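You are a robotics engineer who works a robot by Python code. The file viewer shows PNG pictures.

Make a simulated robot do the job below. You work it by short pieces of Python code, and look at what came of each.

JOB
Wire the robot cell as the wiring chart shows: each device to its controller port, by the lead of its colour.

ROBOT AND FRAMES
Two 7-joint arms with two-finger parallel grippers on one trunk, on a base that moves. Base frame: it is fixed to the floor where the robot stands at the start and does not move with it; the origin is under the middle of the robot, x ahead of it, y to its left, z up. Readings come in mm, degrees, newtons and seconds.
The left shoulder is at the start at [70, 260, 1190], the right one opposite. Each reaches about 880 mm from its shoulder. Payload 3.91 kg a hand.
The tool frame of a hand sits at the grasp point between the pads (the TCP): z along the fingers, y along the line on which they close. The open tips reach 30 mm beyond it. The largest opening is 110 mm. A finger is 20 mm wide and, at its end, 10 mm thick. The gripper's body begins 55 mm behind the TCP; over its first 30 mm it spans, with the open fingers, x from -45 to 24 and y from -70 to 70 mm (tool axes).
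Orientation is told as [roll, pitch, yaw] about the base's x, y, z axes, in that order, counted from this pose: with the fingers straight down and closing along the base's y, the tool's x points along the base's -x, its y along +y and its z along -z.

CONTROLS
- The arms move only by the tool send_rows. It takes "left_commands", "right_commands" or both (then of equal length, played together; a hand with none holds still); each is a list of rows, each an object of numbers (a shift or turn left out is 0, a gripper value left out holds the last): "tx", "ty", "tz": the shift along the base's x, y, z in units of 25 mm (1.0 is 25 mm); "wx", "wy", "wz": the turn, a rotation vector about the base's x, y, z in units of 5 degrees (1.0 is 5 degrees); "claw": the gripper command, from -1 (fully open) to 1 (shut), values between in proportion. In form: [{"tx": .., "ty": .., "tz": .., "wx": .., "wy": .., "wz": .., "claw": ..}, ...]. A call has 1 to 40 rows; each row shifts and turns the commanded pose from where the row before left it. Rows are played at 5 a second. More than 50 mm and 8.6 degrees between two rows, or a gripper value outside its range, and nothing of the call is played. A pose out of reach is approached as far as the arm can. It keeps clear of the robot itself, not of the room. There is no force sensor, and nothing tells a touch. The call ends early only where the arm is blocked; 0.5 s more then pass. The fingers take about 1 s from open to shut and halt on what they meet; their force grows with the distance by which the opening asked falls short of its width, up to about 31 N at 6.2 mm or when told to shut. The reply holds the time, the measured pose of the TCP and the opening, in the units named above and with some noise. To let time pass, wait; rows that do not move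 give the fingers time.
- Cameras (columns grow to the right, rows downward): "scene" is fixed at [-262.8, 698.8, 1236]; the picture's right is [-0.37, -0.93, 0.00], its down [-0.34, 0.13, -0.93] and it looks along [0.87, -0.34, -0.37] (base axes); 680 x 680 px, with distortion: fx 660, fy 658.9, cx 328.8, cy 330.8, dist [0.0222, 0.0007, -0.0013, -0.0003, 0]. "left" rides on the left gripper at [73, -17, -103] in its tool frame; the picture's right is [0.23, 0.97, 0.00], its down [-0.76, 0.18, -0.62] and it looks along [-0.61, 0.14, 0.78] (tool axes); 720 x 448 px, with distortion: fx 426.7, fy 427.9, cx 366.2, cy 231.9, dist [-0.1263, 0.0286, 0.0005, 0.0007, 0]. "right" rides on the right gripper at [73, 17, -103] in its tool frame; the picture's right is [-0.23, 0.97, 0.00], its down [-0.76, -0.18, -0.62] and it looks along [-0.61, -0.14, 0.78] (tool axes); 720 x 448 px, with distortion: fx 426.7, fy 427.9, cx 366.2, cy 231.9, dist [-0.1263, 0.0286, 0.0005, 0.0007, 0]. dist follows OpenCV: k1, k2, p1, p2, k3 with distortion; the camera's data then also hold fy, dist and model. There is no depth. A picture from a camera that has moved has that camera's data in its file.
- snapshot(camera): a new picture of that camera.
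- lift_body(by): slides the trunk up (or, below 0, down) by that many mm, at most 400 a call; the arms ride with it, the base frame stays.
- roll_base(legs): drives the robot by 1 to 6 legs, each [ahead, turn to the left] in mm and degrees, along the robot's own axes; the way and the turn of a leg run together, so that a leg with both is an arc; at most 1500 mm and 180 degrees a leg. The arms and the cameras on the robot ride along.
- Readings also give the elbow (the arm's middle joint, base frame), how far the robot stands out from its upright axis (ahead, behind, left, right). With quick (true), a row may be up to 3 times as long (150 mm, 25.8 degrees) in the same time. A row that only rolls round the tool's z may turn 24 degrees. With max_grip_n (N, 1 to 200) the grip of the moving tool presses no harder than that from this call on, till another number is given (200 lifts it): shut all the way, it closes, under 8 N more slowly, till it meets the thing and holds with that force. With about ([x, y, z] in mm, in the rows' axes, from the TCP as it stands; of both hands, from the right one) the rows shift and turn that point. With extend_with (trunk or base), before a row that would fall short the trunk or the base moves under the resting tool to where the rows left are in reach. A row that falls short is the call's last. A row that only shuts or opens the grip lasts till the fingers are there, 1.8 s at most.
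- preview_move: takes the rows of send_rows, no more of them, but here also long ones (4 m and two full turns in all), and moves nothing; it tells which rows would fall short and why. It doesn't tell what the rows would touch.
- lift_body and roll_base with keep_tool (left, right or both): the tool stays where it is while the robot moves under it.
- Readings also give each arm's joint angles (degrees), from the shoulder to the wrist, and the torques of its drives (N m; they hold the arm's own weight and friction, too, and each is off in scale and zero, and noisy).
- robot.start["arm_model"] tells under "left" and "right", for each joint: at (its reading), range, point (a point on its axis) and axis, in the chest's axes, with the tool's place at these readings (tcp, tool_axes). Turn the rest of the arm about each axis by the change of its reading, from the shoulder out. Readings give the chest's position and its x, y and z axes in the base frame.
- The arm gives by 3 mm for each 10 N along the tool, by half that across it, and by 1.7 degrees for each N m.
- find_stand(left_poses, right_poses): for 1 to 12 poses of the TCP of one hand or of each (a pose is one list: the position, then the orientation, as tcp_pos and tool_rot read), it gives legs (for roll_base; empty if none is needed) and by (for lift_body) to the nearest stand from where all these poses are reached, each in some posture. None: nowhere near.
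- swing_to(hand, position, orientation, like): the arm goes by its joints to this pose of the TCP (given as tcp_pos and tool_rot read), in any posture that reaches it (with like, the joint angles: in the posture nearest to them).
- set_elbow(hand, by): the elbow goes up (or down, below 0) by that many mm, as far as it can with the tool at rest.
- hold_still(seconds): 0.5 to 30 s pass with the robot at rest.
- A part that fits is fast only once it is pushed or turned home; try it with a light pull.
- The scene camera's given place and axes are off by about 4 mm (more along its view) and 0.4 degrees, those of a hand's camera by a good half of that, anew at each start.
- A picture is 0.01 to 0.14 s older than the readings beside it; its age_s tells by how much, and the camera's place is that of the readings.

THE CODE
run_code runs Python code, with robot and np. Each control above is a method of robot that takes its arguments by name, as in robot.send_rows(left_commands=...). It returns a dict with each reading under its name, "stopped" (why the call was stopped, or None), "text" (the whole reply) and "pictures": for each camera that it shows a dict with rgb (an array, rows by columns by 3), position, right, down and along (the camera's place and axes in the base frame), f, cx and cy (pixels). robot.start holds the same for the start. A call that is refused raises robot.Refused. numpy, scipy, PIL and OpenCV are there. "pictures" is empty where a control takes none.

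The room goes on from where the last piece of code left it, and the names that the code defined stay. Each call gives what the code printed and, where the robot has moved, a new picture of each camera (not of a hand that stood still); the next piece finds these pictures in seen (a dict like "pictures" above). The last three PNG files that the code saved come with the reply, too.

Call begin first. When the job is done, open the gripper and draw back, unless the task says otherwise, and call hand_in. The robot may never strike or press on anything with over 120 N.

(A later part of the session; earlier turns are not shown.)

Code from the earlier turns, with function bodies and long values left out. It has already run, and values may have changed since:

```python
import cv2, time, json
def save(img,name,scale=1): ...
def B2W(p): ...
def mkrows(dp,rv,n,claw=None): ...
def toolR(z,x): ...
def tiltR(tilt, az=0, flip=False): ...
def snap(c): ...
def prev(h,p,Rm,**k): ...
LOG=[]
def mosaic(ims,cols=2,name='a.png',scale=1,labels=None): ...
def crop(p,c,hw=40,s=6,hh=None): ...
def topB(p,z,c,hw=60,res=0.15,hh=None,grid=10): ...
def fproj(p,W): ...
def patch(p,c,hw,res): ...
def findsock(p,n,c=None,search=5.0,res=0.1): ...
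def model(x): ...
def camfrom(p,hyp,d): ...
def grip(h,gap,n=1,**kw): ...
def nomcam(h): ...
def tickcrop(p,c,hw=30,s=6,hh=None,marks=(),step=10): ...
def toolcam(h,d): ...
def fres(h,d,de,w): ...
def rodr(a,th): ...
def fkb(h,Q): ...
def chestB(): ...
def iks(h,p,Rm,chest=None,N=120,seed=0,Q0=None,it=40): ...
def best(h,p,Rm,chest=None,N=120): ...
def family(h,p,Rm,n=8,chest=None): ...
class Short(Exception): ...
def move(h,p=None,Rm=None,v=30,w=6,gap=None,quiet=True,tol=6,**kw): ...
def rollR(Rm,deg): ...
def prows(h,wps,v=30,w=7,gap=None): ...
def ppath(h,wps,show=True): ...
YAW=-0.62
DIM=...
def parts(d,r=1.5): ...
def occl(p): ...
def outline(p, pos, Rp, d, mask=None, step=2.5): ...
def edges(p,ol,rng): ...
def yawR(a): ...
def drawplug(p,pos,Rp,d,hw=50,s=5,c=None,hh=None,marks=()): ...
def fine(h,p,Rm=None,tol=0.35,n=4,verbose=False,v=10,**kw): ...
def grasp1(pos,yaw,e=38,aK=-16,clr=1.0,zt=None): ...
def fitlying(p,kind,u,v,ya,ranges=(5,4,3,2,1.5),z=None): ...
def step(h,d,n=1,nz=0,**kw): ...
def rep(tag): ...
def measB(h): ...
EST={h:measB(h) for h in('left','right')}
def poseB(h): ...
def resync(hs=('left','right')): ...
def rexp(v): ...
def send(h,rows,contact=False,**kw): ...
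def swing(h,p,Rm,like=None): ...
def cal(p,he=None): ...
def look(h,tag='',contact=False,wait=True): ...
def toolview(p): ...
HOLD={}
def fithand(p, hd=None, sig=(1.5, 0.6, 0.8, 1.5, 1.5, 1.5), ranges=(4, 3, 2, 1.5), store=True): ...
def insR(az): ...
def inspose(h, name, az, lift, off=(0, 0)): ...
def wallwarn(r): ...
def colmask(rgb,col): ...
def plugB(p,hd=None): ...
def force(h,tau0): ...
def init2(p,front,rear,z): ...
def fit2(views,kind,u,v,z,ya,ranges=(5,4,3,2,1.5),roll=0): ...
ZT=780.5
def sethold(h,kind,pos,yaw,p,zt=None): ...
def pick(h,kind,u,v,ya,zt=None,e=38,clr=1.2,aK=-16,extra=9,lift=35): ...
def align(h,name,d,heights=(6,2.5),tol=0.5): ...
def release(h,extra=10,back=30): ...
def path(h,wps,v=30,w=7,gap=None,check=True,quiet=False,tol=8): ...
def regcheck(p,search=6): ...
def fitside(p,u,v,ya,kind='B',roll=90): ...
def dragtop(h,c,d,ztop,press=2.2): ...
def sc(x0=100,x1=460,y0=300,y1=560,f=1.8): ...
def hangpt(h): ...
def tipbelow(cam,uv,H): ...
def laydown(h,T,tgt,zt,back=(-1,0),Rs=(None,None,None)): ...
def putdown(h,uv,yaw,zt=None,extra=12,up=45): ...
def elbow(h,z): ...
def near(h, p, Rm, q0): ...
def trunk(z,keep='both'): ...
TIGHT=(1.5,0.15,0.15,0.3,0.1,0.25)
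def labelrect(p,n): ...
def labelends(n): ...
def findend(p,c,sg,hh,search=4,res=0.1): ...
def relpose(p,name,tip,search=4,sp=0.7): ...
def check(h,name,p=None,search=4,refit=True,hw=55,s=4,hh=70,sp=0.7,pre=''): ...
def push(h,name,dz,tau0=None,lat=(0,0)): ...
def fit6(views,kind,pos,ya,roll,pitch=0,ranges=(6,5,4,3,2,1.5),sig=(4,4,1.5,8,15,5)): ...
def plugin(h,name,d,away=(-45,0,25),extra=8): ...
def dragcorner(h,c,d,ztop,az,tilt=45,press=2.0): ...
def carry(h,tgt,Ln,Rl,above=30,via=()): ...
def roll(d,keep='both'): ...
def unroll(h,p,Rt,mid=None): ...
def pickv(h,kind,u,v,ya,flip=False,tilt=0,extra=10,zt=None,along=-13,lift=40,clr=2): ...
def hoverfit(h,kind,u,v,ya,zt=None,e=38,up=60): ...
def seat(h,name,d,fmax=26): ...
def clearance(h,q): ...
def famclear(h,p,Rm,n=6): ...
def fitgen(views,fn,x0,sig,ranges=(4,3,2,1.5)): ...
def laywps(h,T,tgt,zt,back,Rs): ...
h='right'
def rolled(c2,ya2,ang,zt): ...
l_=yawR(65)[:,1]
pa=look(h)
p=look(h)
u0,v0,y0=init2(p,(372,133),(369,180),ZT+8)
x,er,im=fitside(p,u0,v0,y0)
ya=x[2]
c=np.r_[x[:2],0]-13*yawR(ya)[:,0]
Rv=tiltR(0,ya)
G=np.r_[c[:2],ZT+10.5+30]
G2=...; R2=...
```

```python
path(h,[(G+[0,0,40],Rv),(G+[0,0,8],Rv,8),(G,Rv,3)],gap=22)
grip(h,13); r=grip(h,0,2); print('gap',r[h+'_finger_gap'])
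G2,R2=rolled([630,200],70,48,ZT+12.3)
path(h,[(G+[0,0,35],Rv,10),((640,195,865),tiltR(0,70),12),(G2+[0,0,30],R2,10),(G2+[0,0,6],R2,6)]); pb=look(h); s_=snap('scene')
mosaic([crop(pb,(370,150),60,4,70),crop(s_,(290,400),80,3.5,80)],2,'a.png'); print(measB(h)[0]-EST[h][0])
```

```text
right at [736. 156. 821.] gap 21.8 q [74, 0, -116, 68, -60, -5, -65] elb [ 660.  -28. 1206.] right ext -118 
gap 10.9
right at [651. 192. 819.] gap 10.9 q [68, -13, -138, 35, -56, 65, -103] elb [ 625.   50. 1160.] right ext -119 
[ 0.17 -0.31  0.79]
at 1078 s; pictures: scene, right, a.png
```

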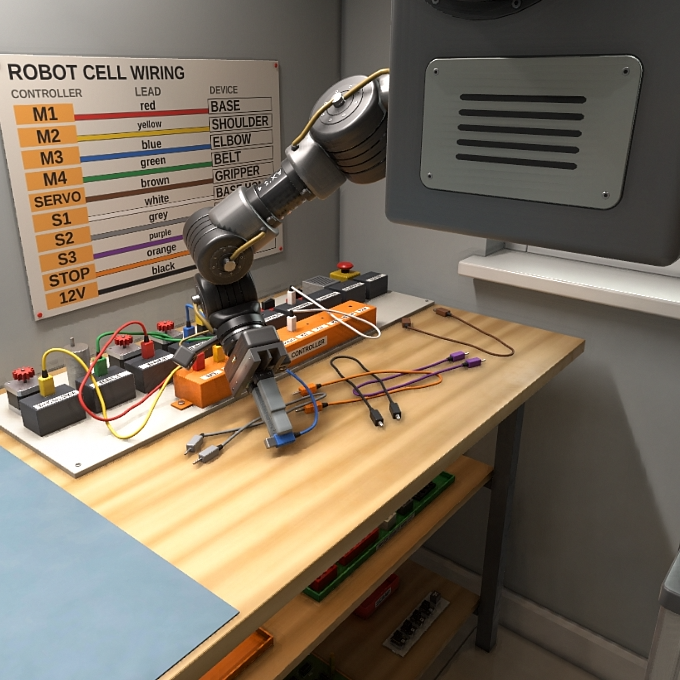

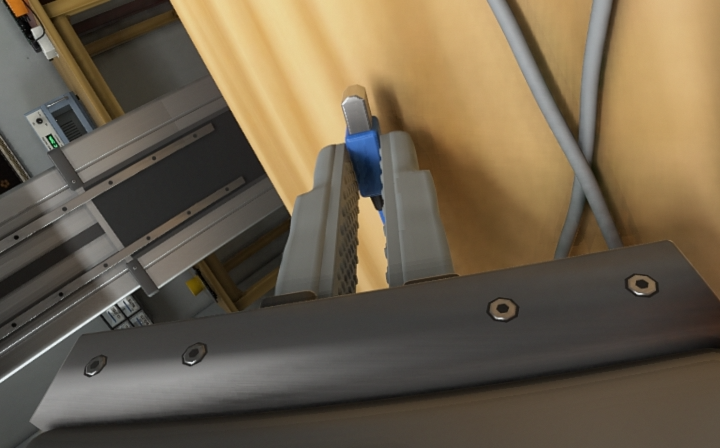

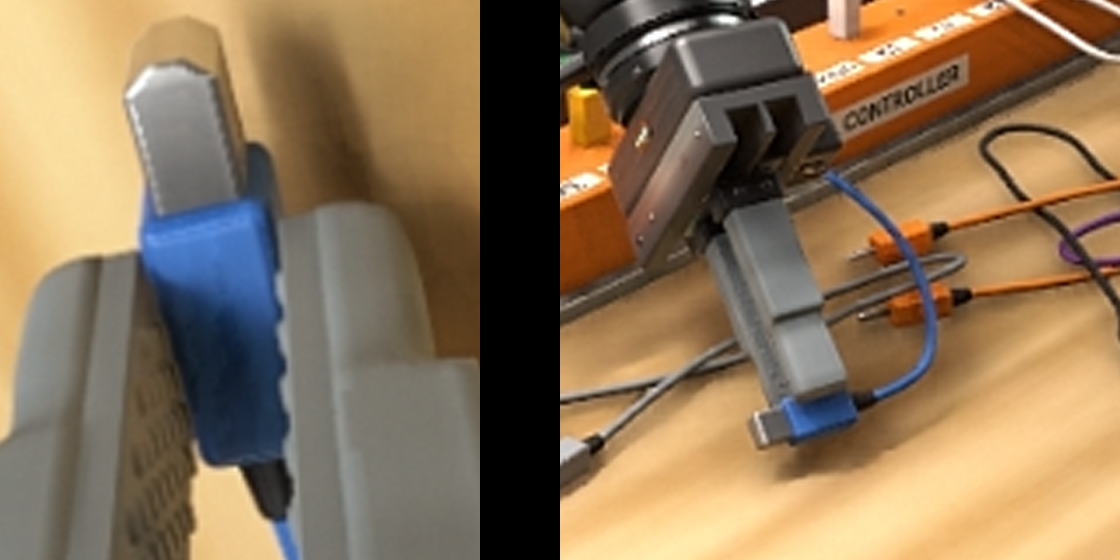

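```python
G2,R2=rolled([630,200],70,52,ZT+12.6)
move(h,G2+[0,0,5],R2,v=3); move(h,G2,R2,v=2); print(measB(h)[0]-EST[h][0])
send(h,mkrows(B2W([0,0,-1.0]),[0,0,0],2),contact=True); print(measB(h)[0]-EST[h][0]); pa=look(h,contact=True)
grip(h,15.5,2,contact=True); print(measB(h)[0]-EST[h][0]); pb=look(h,contact=True)
l_=-yawR(70)[:,1]
send(h,mkrows(B2W(l_*12+[0,0,3]),[0,0,0],7),contact=True); pc=look(h,contact=True)
path(h,[(poseB(h)[0]+l_*5+[0,0,30],None,10),((625,180,870),tiltR(10,70)),((615,165,875),tiltR(45,70))],gap=45); p=look(h)
mosaic([crop(q_,(370,150),60,3,70) for q_ in (pa,pb,pc)]+[topB(p,ZT+6,(635,200),hw=45,res=0.25,hh=52)],4,'a.png')
```

```text
[-1.54  0.13  1.86]
[-1.49  0.22  1.76]
[-1.3   0.35  1.86]
  resync right [-5.69  2.36  2.7 ] [ 0.78 -0.21 -0.03] 
right at [609. 167. 878.] gap 44.9 q [63, 32, -119, 116, -2, -31, -116] elb [ 584. -232. 1161.] right ext -304
at 1090 s; pictures: scene, right, a.png
```

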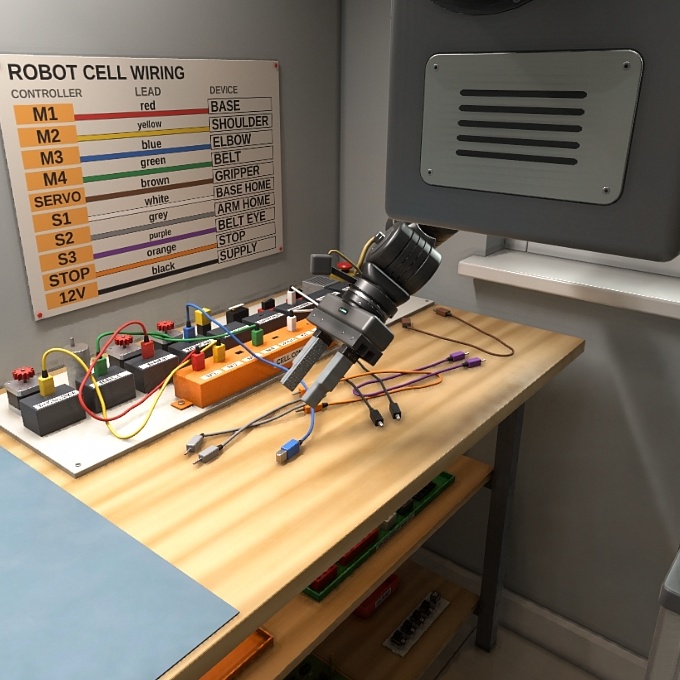

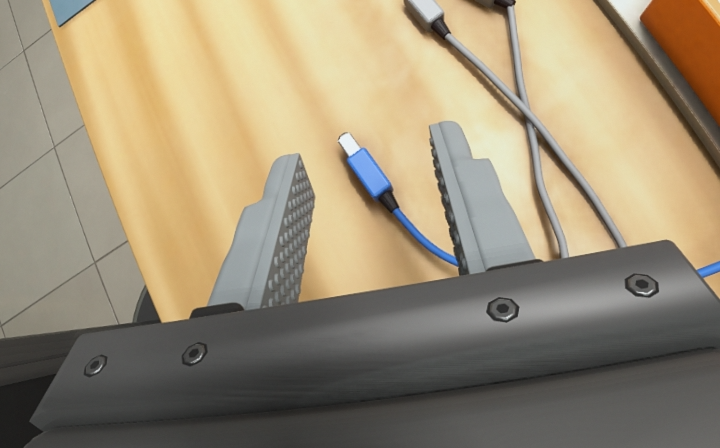

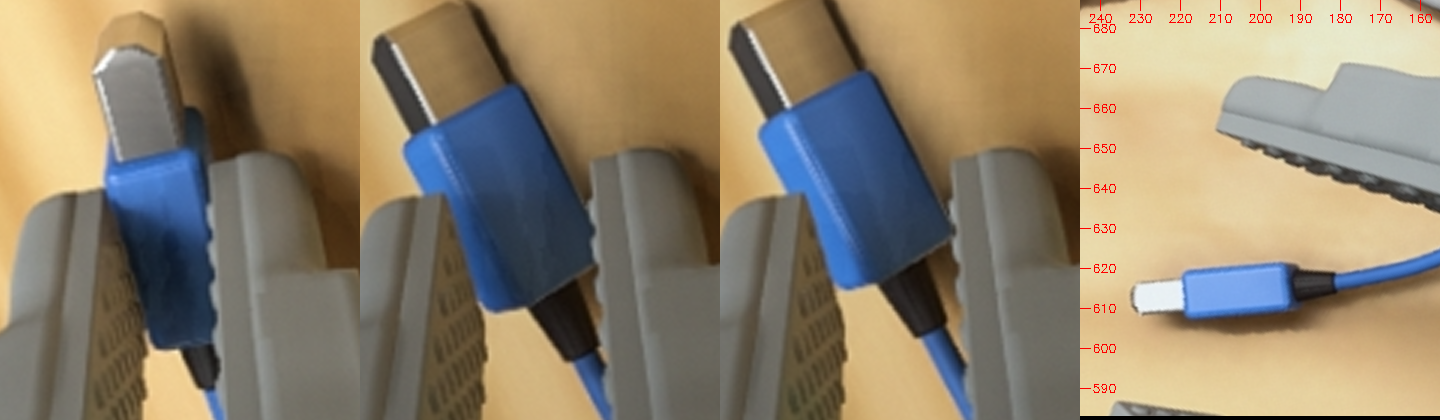

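```python
u0,v0,y0=init2(p,(354,152),(383,193),ZT+8)
x,er,im=fitside(p,u0,v0,y0); print(x,er); save(im,'a.png'); xs=x
ya=x[2]; c=np.r_[x[:2],0]+12.5*yawR(ya)[:,0]; RvL=tiltR(0,ya); GL=np.r_[c[:2],ZT+2+30]
PH=np.array([685,235,880.]); yh=25
RL=rexp(yawR(yh)[:,0]*-90)@tiltR(0,yh); GH=PH+12.5*yawR(yh)[:,0]-24*RL[:,2]; print(GH,RL[:,2])
G,RG=grasp1(PH[:2],yh,40,-16,1.2,PH[2]-6)
print('left grasp'); famclear('left',GL,RvL,4); print('left present'); famclear('left',GH,RL,4); print('right'); famclear('right',G,RG,4)
wL=[((660,420,1000),tiltR(10,40)),(GL+[0,0,60],RvL),(GL,RvL),(GL+[0,0,70],RvL),(GH+[0,0,10],RL)]
ppath('left',wL)
```

```text
[613.65 216.19  94.45] 0.49068581874779366
[686.19 262.03 880.  ] [ 0.42 -0.91 -0.  ]
left grasp
   [7, -5, -37, 96, 0, -105, -48] 10 elb [370. 417. 954.] {'sill': 560, 'wall': 636, 'wallLow': 642, 'window': 703, 'back': 367}
   [26, 1, -75, 87, 83, -115, -94] 0 elb [473. 441. 986.] {'sill': 543, 'wall': 635, 'wallLow': 625, 'window': 691, 'back': 367}
   [54, 4, -91, 87, -84, -35, 86] 0 elb [ 611.  462. 1104.] {'sill': 560, 'wall': 636, 'wallLow': 642, 'window': 703, 'back': 336}
   [86, -15, -147, 95, -34, -8, 113] 0 elb [ 660.  351. 1273.] {'sill': 560, 'wall': 630, 'wallLow': 642, 'window': 698, 'back': 317}
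left present
   [3, 0, 8, 79, -73, 3, -98] 11 elb [351. 475. 948.] {'sill': 671, 'wall': 757, 'wallLow': 754, 'window': 824, 'back': 318}
   [8, 25, -37, 87, -26, 21, -74] 47 elb [375. 608. 979.] {'sill': 671, 'wall': 757, 'wallLow': 754, 'window': 824, 'back': 318}
   [33, 35, -94, 87, 27, 21, -45] 53 elb [ 482.  656. 1048.] {'sill': 671, 'wall': 757, 'wallLow': 754, 'window': 824, 'back': 318}
   [55, 22, -147, 79, 72, 3, -22] 0 elb [ 584.  588. 1099.] {'sill': 671, 'wall': 757, 'wallLow': 754, 'window': 824, 'back': 318}
right
   [0, 1, -54, 112, 42, -58, 162] 10 elb [315. -35. 946.] {'sill': 272, 'wall': 485, 'wallLow': 355, 'window': 422, 'back': 391}
   [24, 13, -86, 112, 55, -66, -172] 0 elb [ 448. -112.  982.] {'sill': 206, 'wall': 344, 'wallLow': 286, 'window': 345, 'back': 391}
   [67, 10, -128, 114, 13, -78, -81] 19 elb [ 634.  -97. 1158.] {'sill': 310, 'wall': 292, 'wallLow': 376, 'window': 360, 'back': 343}
   [86, -22, -147, 111, -57, -69, 25] 0 elb [ 639.  102. 1276.] {'sill': 497, 'wall': 475, 'wallLow': 578, 'window': 520, 'back': 337}
37 every row is in reach
at 1090 s; pictures: scene, a.png
```

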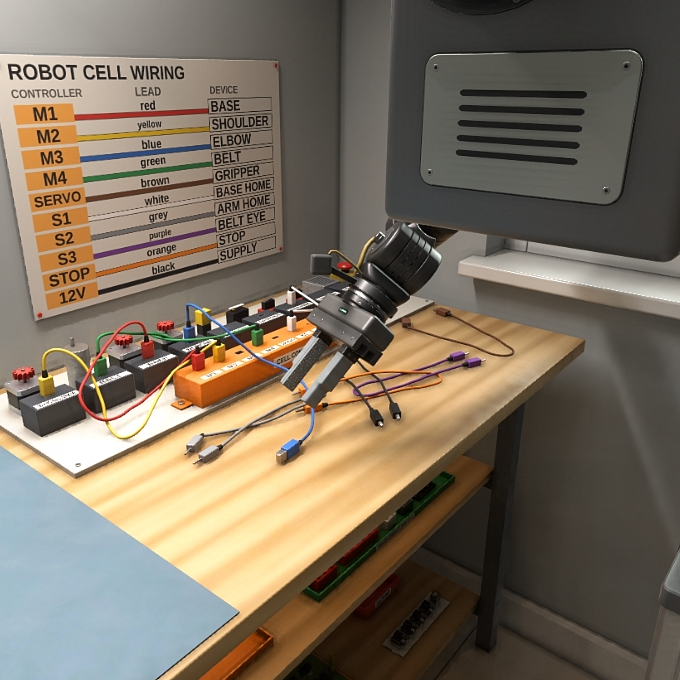

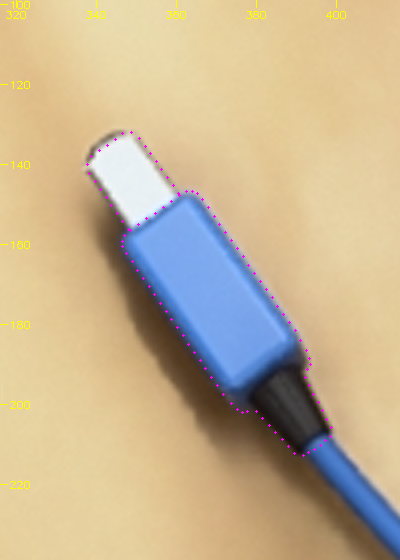

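```python
path('right',[((650,100,950),tiltR(40,55)),((720,-40,980),tiltR(35,45))],gap=45)
path('left',[((660,420,1000),tiltR(10,40)),(GL+[0,0,60],RvL),(GL+[0,0,22],RvL,10)],gap=30)
p=look('left'); x,er,im=fitside(p,*xs); print(x,er); save(im,'a.png')
```

```text
right at [719. -40. 980.] gap 44.9 q [88, 55, -118, 120, -27, -23, -86] elb [ 531. -347. 1301.] right ext -421 
left at [613. 229. 835.] gap 30.7 q [73, -1, -118, 94, -63, -19, 99] elb [ 663.  433. 1207.] right ext -420 
[612.55 217.64  95.3 ] 0.4739756741991831
at 1098 s; pictures: scene, right, left, a.png
```

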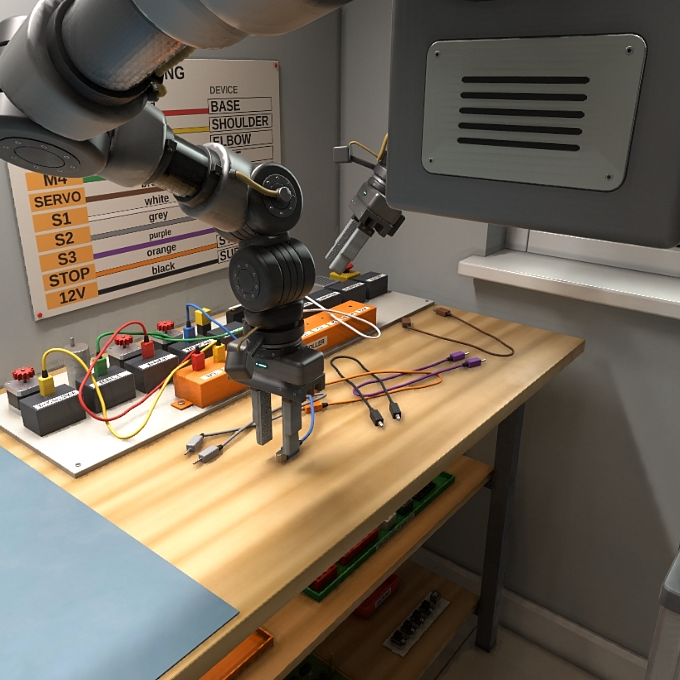

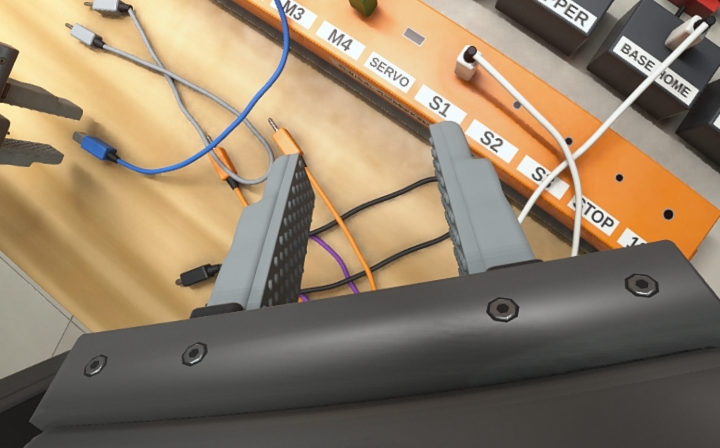

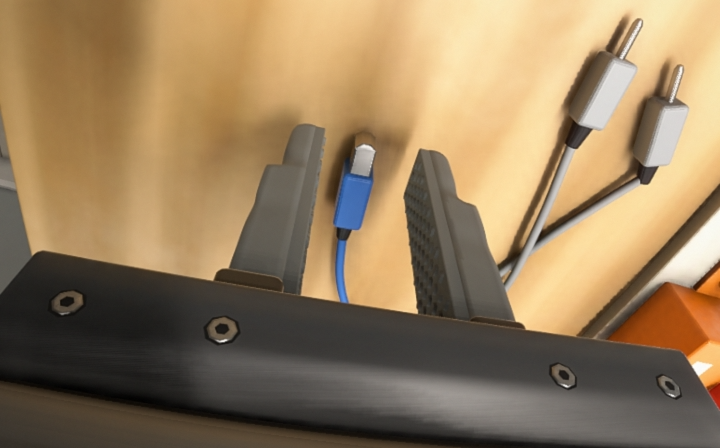

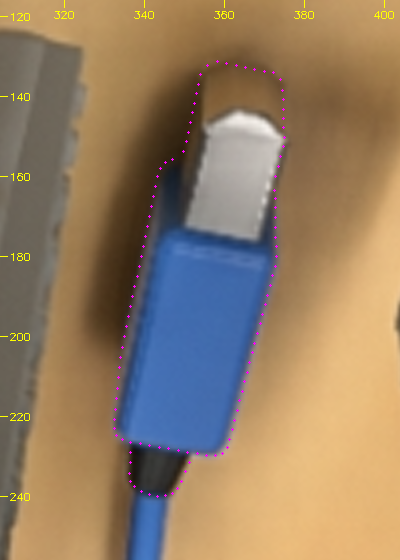

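```python
ya=x[2]; c=np.r_[x[:2],0]+11.7*yawR(ya)[:,0]; RvL=tiltR(0,ya); GL=np.r_[c[:2],ZT+1.8+30]
move('left',GL+[0,0,8],RvL,v=6,gap=22); move('left',GL,RvL,v=3); p=look('left'); x2,er,im0=fitside(p,*x); print(x2,er,p['tB']-GL)
grip('left',10); r=grip('left',0,2); print('gap',r['left_finger_gap'])
move('left',GL+[0,0,30],v=8); pa=look('left')
GH=PH+11.7*yawR(yh)[:,0]-23.8*RL[:,2]
path('left',[(GL+[0,0,70],RvL),(GH+[0,0,10],RL),(GH,RL,5)],v=12); pb=look('left')
mosaic([im0,crop(pa,(360,170),50,4,70),crop(pb,(360,170),50,4,70)],3,'a.png')
```

```text
[612.71 217.19  94.97] 0.4464155358960627 [0.06 0.39 0.54]
gap 7.0
left at [685. 262. 880.] gap 7.0 q [45, 31, -120, 83, 49, 16, -33] elb [ 533.  632. 1081.] right ext -420
at 1109 s; pictures: scene, left, a.png
```

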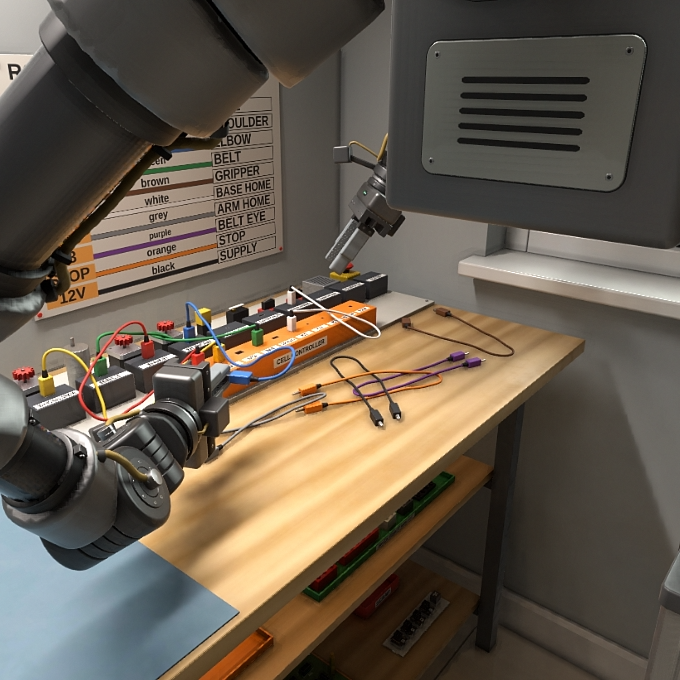

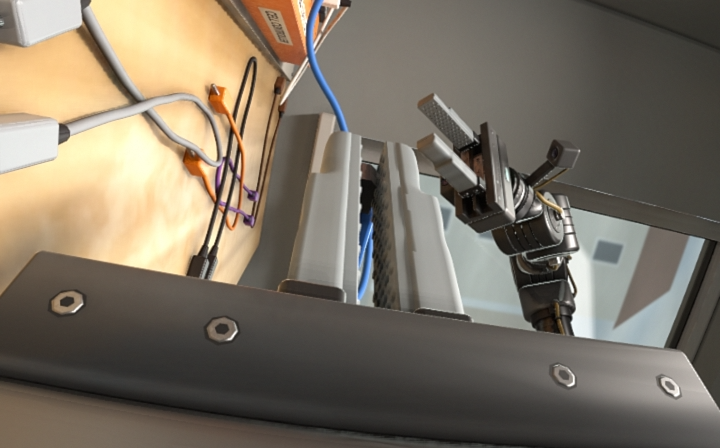

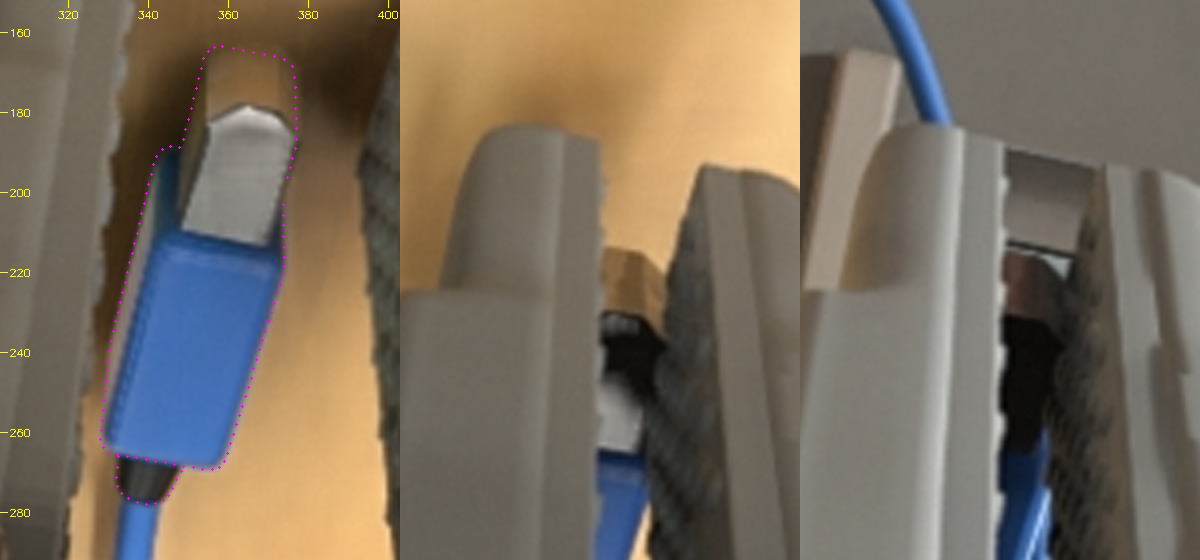

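```python
h='right'; G,RG=grasp1(PH[:2],yh,40,-16,1.2,PH[2]-6)
path(h,[((670,120,975),tiltR(45,35)),(G+[0,0,55],RG,15)],gap=34)
p=look(h); x,er,im=fitlying(p,'B',PH[0],PH[1],yh,z=measB('left')[0][2]); print(x,er,poseB('left')[0],measB('left')[0]); save(im,'a.png',1.3)
```

```text
right at [656. 222. 958.] gap 33.9 q [85, -16, -131, 118, -83, -69, 35] elb [ 653.   69. 1279.] right ext -121 
[682.28 233.91  24.56] 0.3845784337038809 [685.25 261.68 880.  ] [683.68 261.66 880.7 ]
at 1113 s; pictures: scene, right, a.png
```

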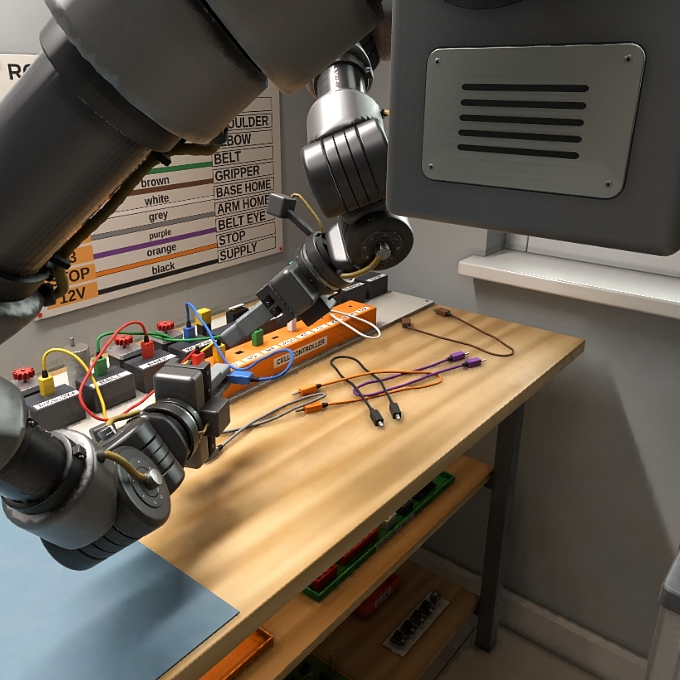

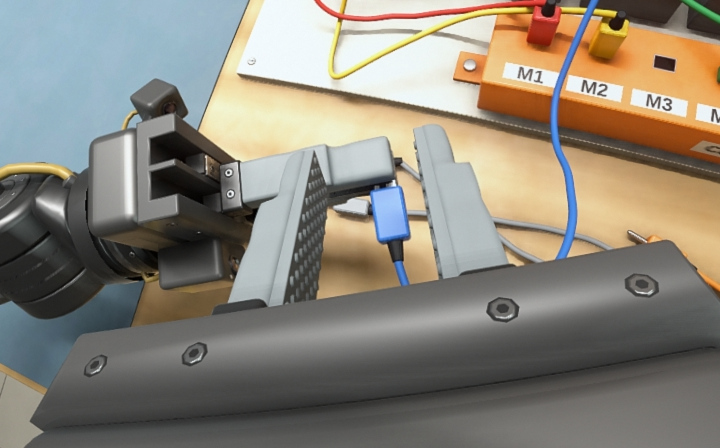

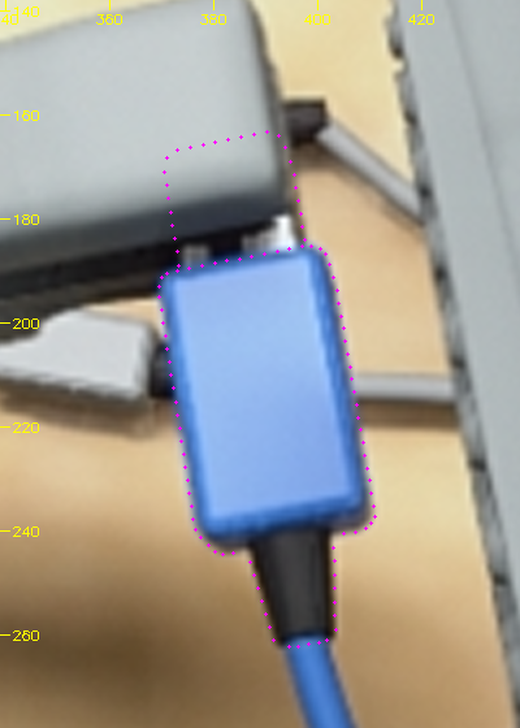

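```python
def pickair(h,kind,x,z,e=40,clr=1.2,aK=-16,extra=9):
    zt=z-DIM[kind]['H']/2; x=np.array(x,float); ims=[]
    for k,dz in enumerate((22,8,0)):
        G,RG=grasp1(x[:2],x[2],e,aK,clr,zt)
        move(h,G+[0,0,dz],RG,v=(10,6,4)[k],gap=DIM[kind]['W']+extra)
        p=look(h); x2,er,im=fitlying(p,kind,*x,z=z,ranges=(3,2,1.5)); print('  lying',x2,round(er,2),'tool-G',p['tB']-G)
        if np.linalg.norm(x2[:2]-x[:2])>3 or abs(x2[2]-x[2])>5: save(im,'a.png',1.5); raise Short('plug not where expected')
        x=x2
    G,RG=grasp1(x[:2],x[2],e,aK,clr,zt); move(h,G,RG,v=3); p=look(h); x,er,im=fitlying(p,kind,*x,z=z,ranges=(2,1.5))
    ims.append(im); sethold(h,kind,x[:2],x[2],p,zt)
    grip(h,DIM[kind]['W']+1); r=grip(h,0,2,contact=True); print('gap',r[h+'_finger_gap'])
    return ims
ims=pickair(h,'B',x,880.4)
grip('left',30,2,contact=True); move('left',poseB('left')[0]-RL[:,2]*60+12*yawR(yh)[:,0],v=10)
p=look(h); x1,er,im,_=fithand(p,sig=TIGHT); print(x1,er,HOLD[h]['p']); pheld=p
ref=[q_ for q_ in LOG if q_['hand']=='right' and 14.5<q_['gap']<15.5 and 245<q_['id']<258]; print([q_['id'] for q_ in ref])
mosaic(ims+[im,tickcrop(ref[0],(366,166),50,4,70)],3,'a.png')
```

```text
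lying [682.37 234.44  24.25] 0.46 tool-G [ 0.2   0.74 21.12]
  lying [682.75 234.27  24.21] 0.39 tool-G [-0.29  0.46  7.5 ]
  lying [682.82 234.31  24.26] 0.4 tool-G [ 0.28  0.78 -0.64]
gap 14.6
[-0.23 -0.15 -0.07  0.08  0.01 -0.1 ] 0.5017479178993738 [ 4.27  0.18 39.01]
[246, 247, 254]
at 1123 s; pictures: scene, right, left, a.png
```

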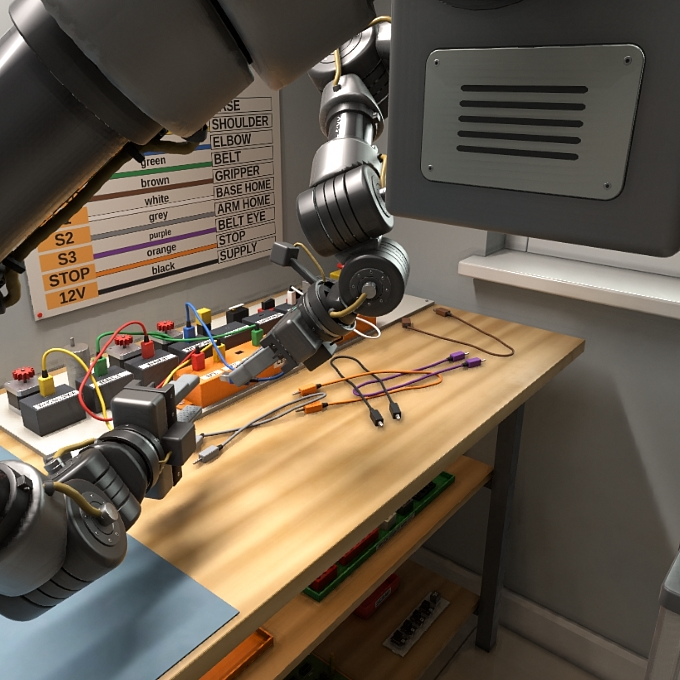

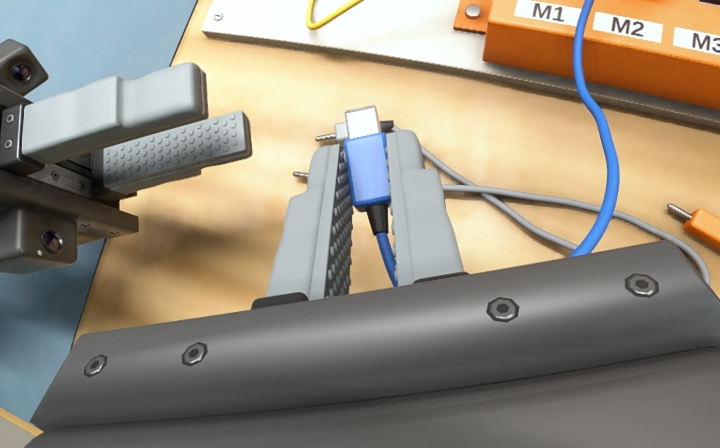

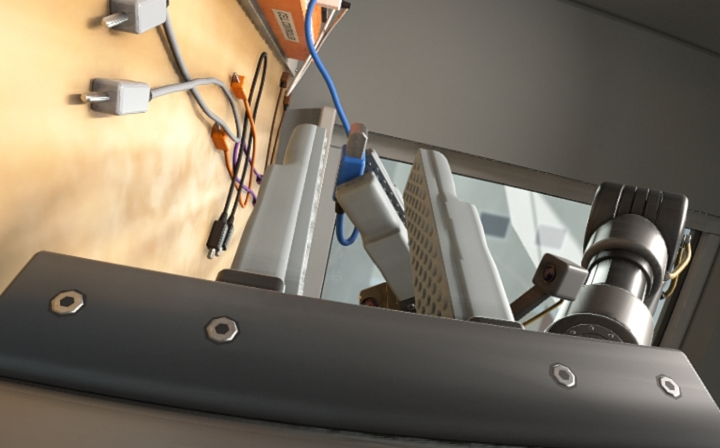

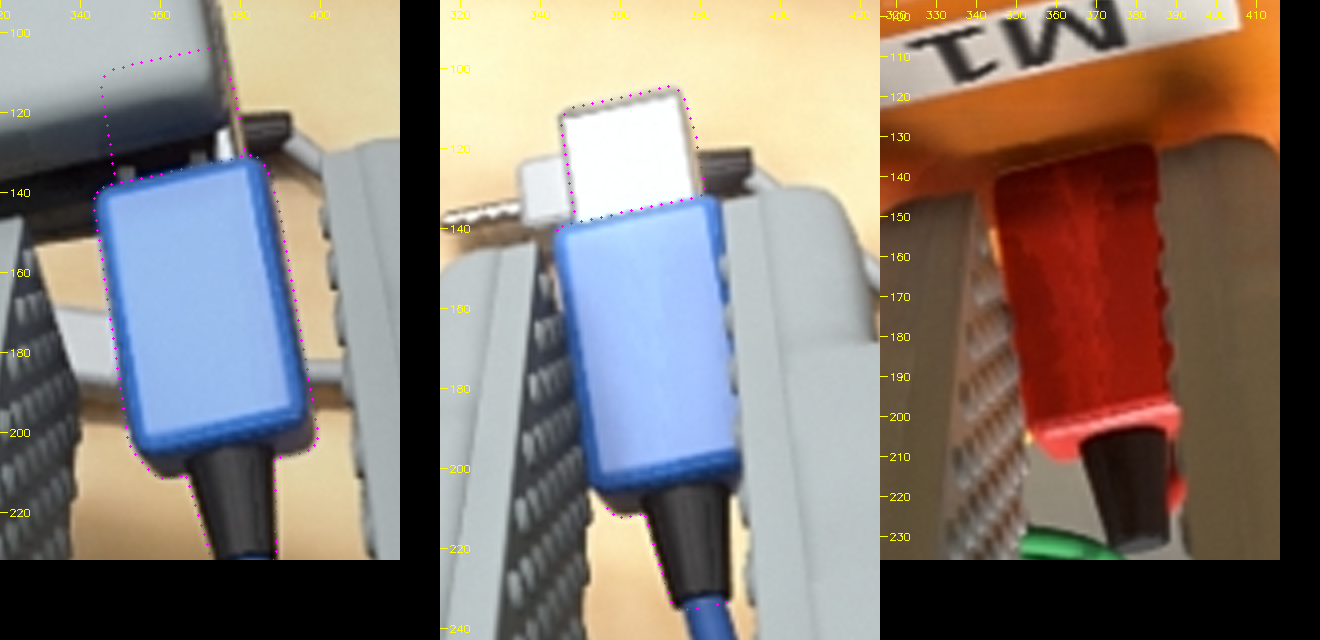

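```python
a_,b_=LOG[254],pheld
mosaic([tickcrop(a_,(366,170),30,7,72),tickcrop(b_,(366,170),30,7,72),cv2.addWeighted(crop(a_,(366,170),30,7,72),0.5,crop(b_,(366,170),30,7,72),0.5,0)],3,'a.png')
print(TIGHT)
path('left',[(poseB('left')[0]+[-15,50,70],None),((680,520,1050),tiltR(55,-35)),((700,600,1130),tiltR(40,0))],gap=100)
```

```text
(1.5, 0.15, 0.15, 0.3, 0.1, 0.25)
left at [ 700.  600. 1130.] gap 99.6 q [111, 74, -111, 140, -66, -33, -30] elb [ 436.  822. 1368.] right ext -116
at 1128 s; pictures: scene, left, a.png
```

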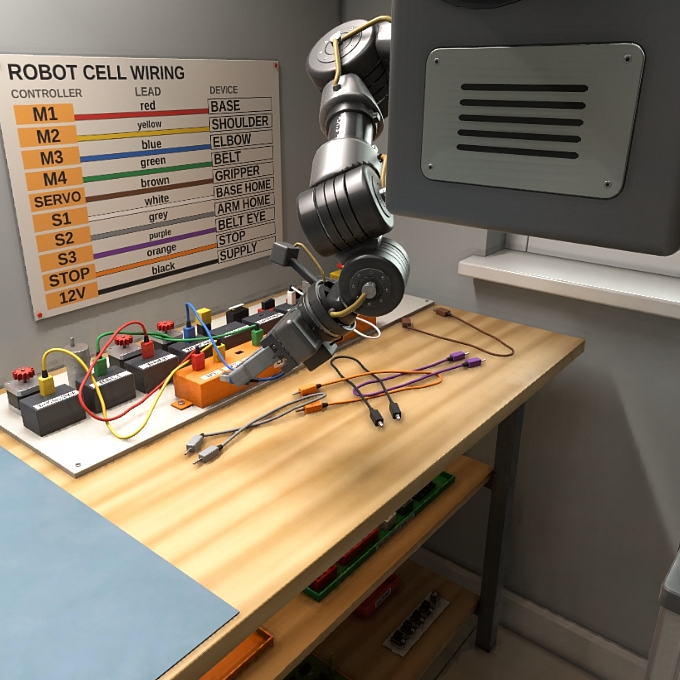

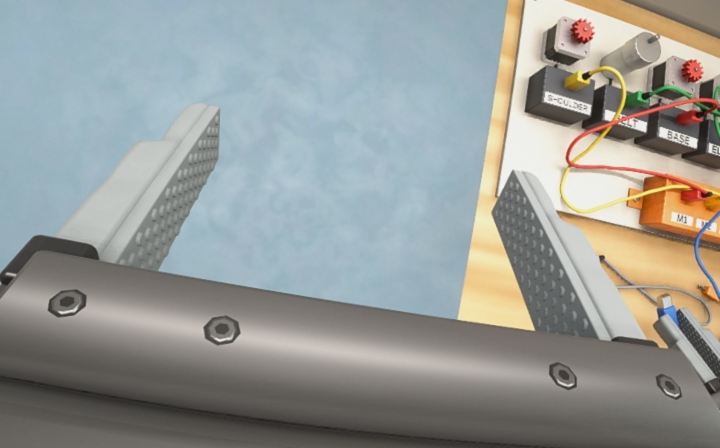

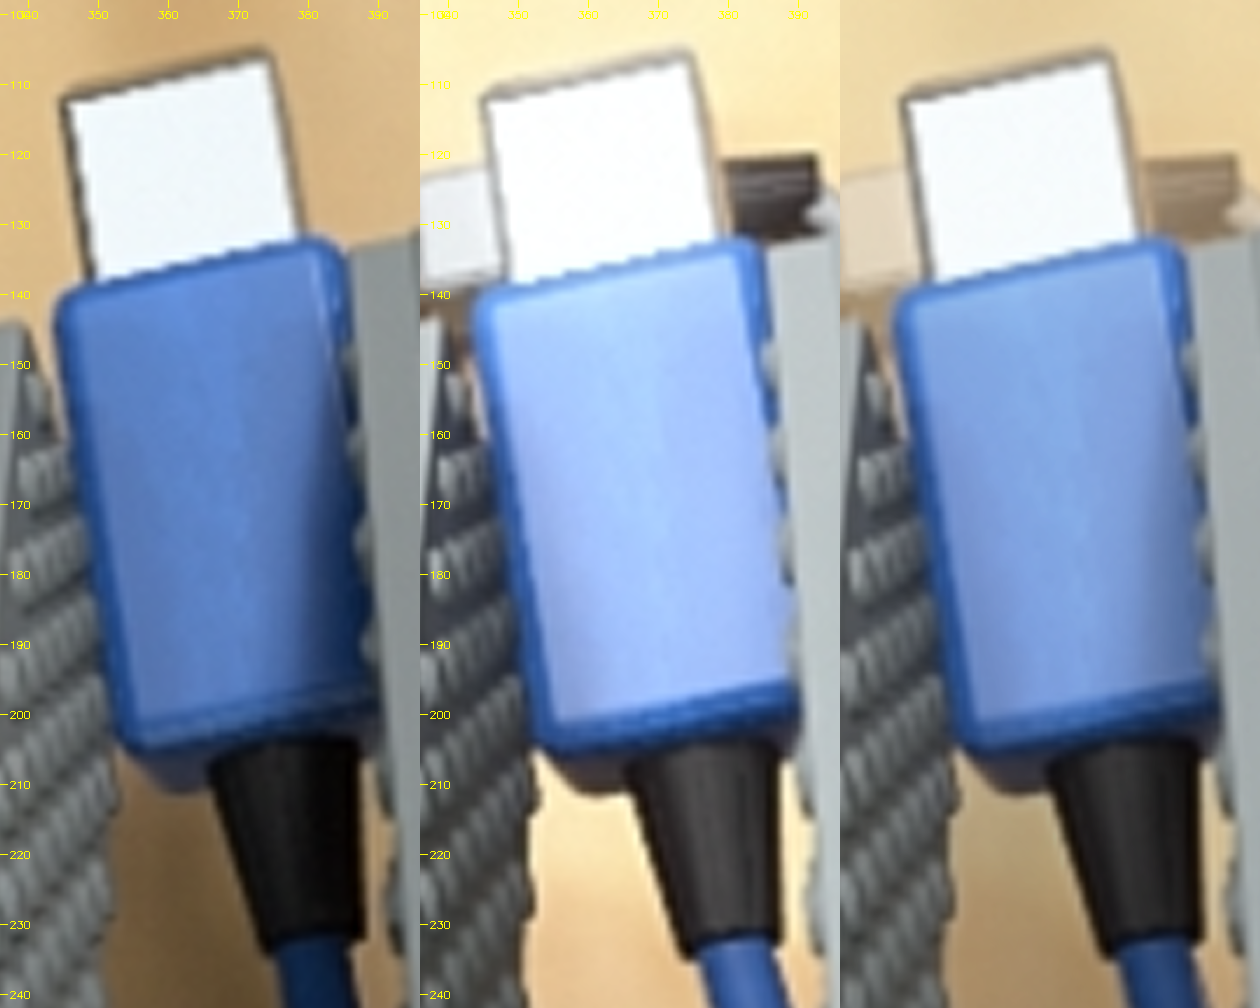

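```python
pi,Ri=inspose(h,'M3',YAW,50); R1=tiltR(45,35)
w=[((690,190,930),R1),((730,130,950),rollR(R1,90)),((750,100,940),Ri),(pi+[-25,0,0],Ri)]
if ppath(h,w+[(pi+[0,0,-60],Ri)]):
    path(h,w,v=15)
    p=look(h); s_=snap('scene'); save(crop(s_,(240,340),110,4,80),'a.png')
```

```text
36 every row is in reach
right at [770.  95. 924.] gap 14.6 q [28, 19, -50, 107, -25, -84, 77] elb [ 483. -155. 1017.] right ext -226
at 1137 s; pictures: scene, right, a.png
```

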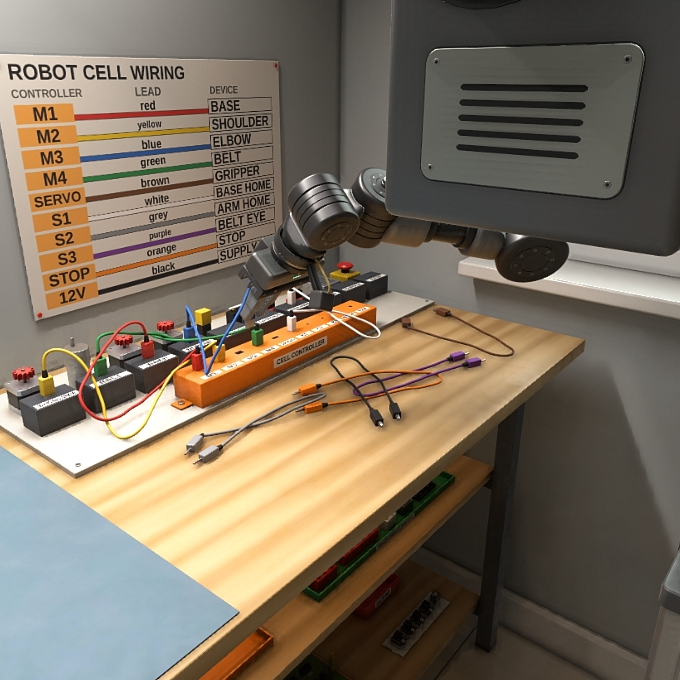

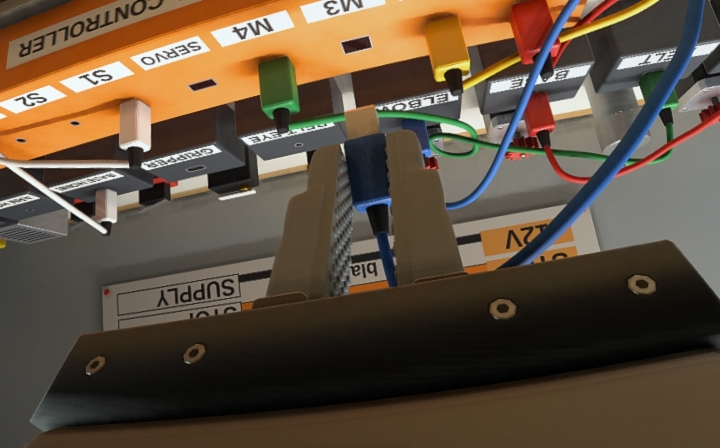

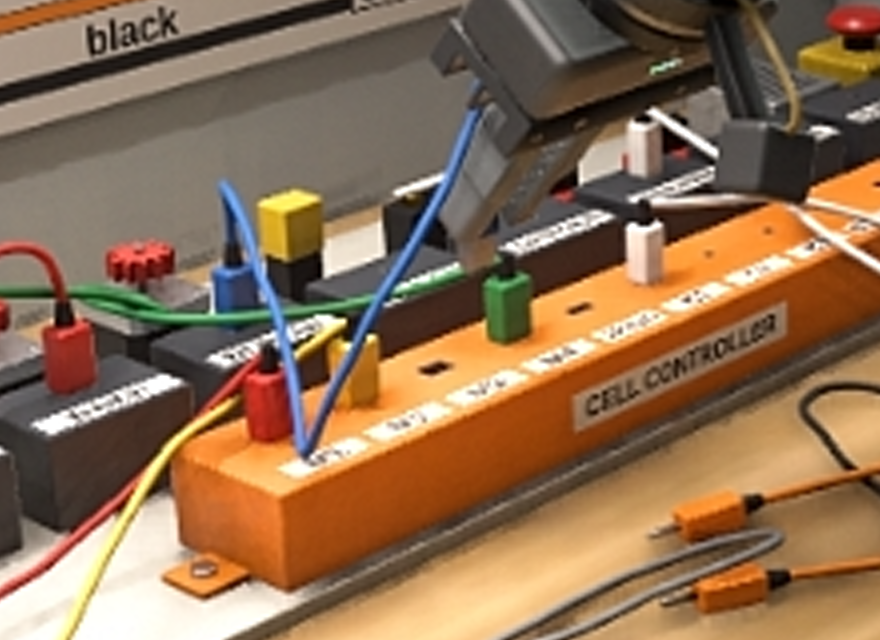

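```python
p13=inspose(h,'M3',YAW,13)[0]
path(h,[(p13+[-15,0,0],Ri,10),(p13,Ri,6)])
d,ok,im,p=check(h,'M3')
if ok and np.hypot(d[0],d[1])<3: a=plugin(h,'M3',d,away=(-35,0,35),extra=6)
```

```text
right at [796.  95. 887.] gap 14.6 q [35, 21, -61, 97, -22, -75, 84] elb [ 514. -165. 1039.] right ext -238 
M3 id298 TIP [-0.41  0.92 12.51] corr [-0.3  0.5 -1. ] socks 2* labs 8 rms 0.6 slip [-0.1  0.1]
M3 id299 TIP [ 0.31 -0.09  5.95] corr [0.2 0.3 0.1] socks 2* labs 8 rms 0.5 slip [-0.   0.1]
M3 id300 TIP [ 0.16 -0.29  2.49] corr [0.2 0.2 0. ] socks 1 labs 10 rms 0.5 slip [-0.   0.1]
  lag [0.1 0.5 0.7] F [-2.  1.  4.] M3 id301 TIP [-0.   -0.04 -2.05] corr [-0.   0.5  0.1] socks 1 labs 11 rms 0.5 slip [-0.1  0.1]
  lag [0.  1.4 0.4] F [-2.  1.  5.] M3 id302 TIP [-0.03  0.1  -5.83] corr [-0.2 -0.3  1. ] socks 1 labs 11 rms 0.5 slip [-0.1  0. ]
  lag [-0.7  2.3  3.1] F [-0.  0.  8.] M3 id303 TIP [-0.06  0.14 -7.11] corr [ 0.4 -1.1 -0.1] socks 1 labs 11 rms 0.5 slip [-0.1 -0.1]
  lag [-0.8  1.4  5.1] F [-2. -0. 11.] M3 id304 TIP [-0.24  0.25 -7.97] corr [ 0.1 -0.1  0. ] socks 1 labs 11 rms 0.5 slip [-0.1 -0.1]
  lag [-0.4  1.2  2.9] F [-2. -0. 11.] M3 id305 TIP [ -0.06   0.25 -12.13] corr [0.  0.  1.1] socks 1 labs 10 rms 0.5 slip [-0.2 -0.1]
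  lag [-0.2  1.8  5.8] F [-4. -1. 16.] M3 id306 TIP [ -0.08   0.27 -12.17] corr [-0.4 -0.5  1.2] socks 1 labs 10 rms 0.5 slip [-0.2 -0.1]
  lag [ 0.6  0.9 -2.7] F [-1.  1. -4.] M3 id307 TIP [ -0.16   0.25 -12.18] corr [-0.6  0.4  0.6] socks 1 labs 10 rms 0.5 slip [-0.4 -0. ]
SEATED M3 home -12.17 on pull -12.18
at 1157 s; pictures: scene, right, a.png
```

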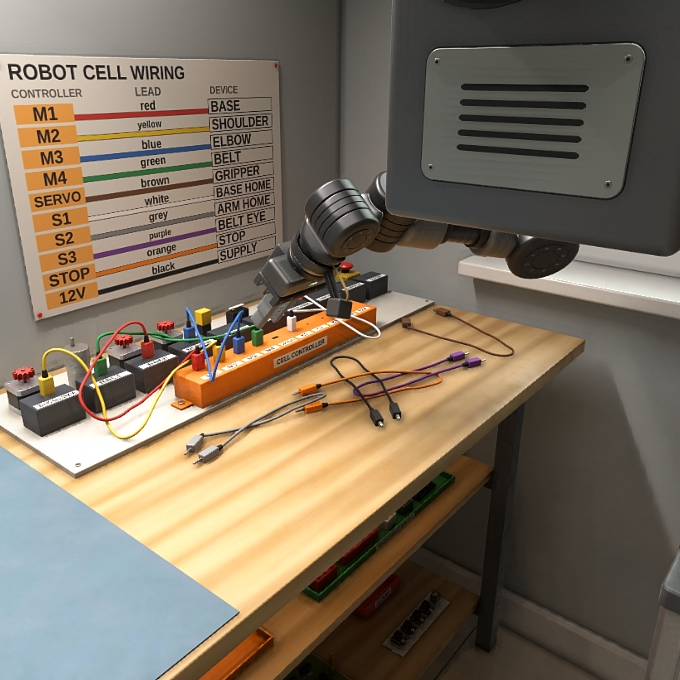

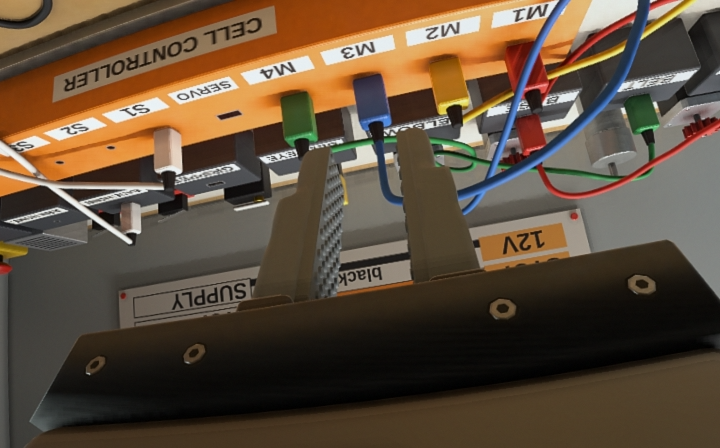

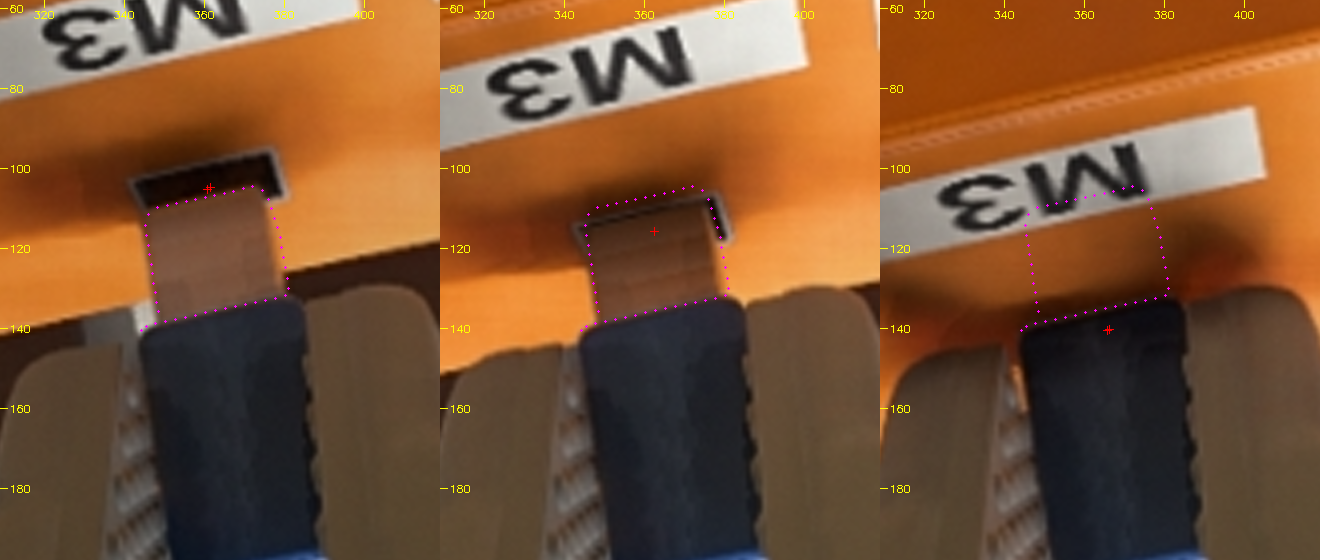

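```python
p0,Rn=poseB(h)
w=[(p0+[-10,-20,50],Rn),((760,20,1000),rollR(tiltR(45,10,True),-90)),((730,-120,980),tiltR(35,10)),((690,-280,920),tiltR(35,-10))]
if ppath(h,w):
    path(h,w,gap=80)
    p=look(h); pbr=p; save(topB(p,ZT+5,(715,-315),hw=90,res=0.2,hh=60),'a.png')
```

```text
36 right hand would fall short: row 23, 24, 25, 26, 27, 28, 29, 30, 31, 32, 33, 34, 35, 36 (row 23: the arm would meet the robot's body; short by 7.0 mm and 4.0 degrees; another posture of the arm reaches the last pose; with extend_with the robot looks for a place from which the rows are in reach)
at 1157 s; pictures: scene
```

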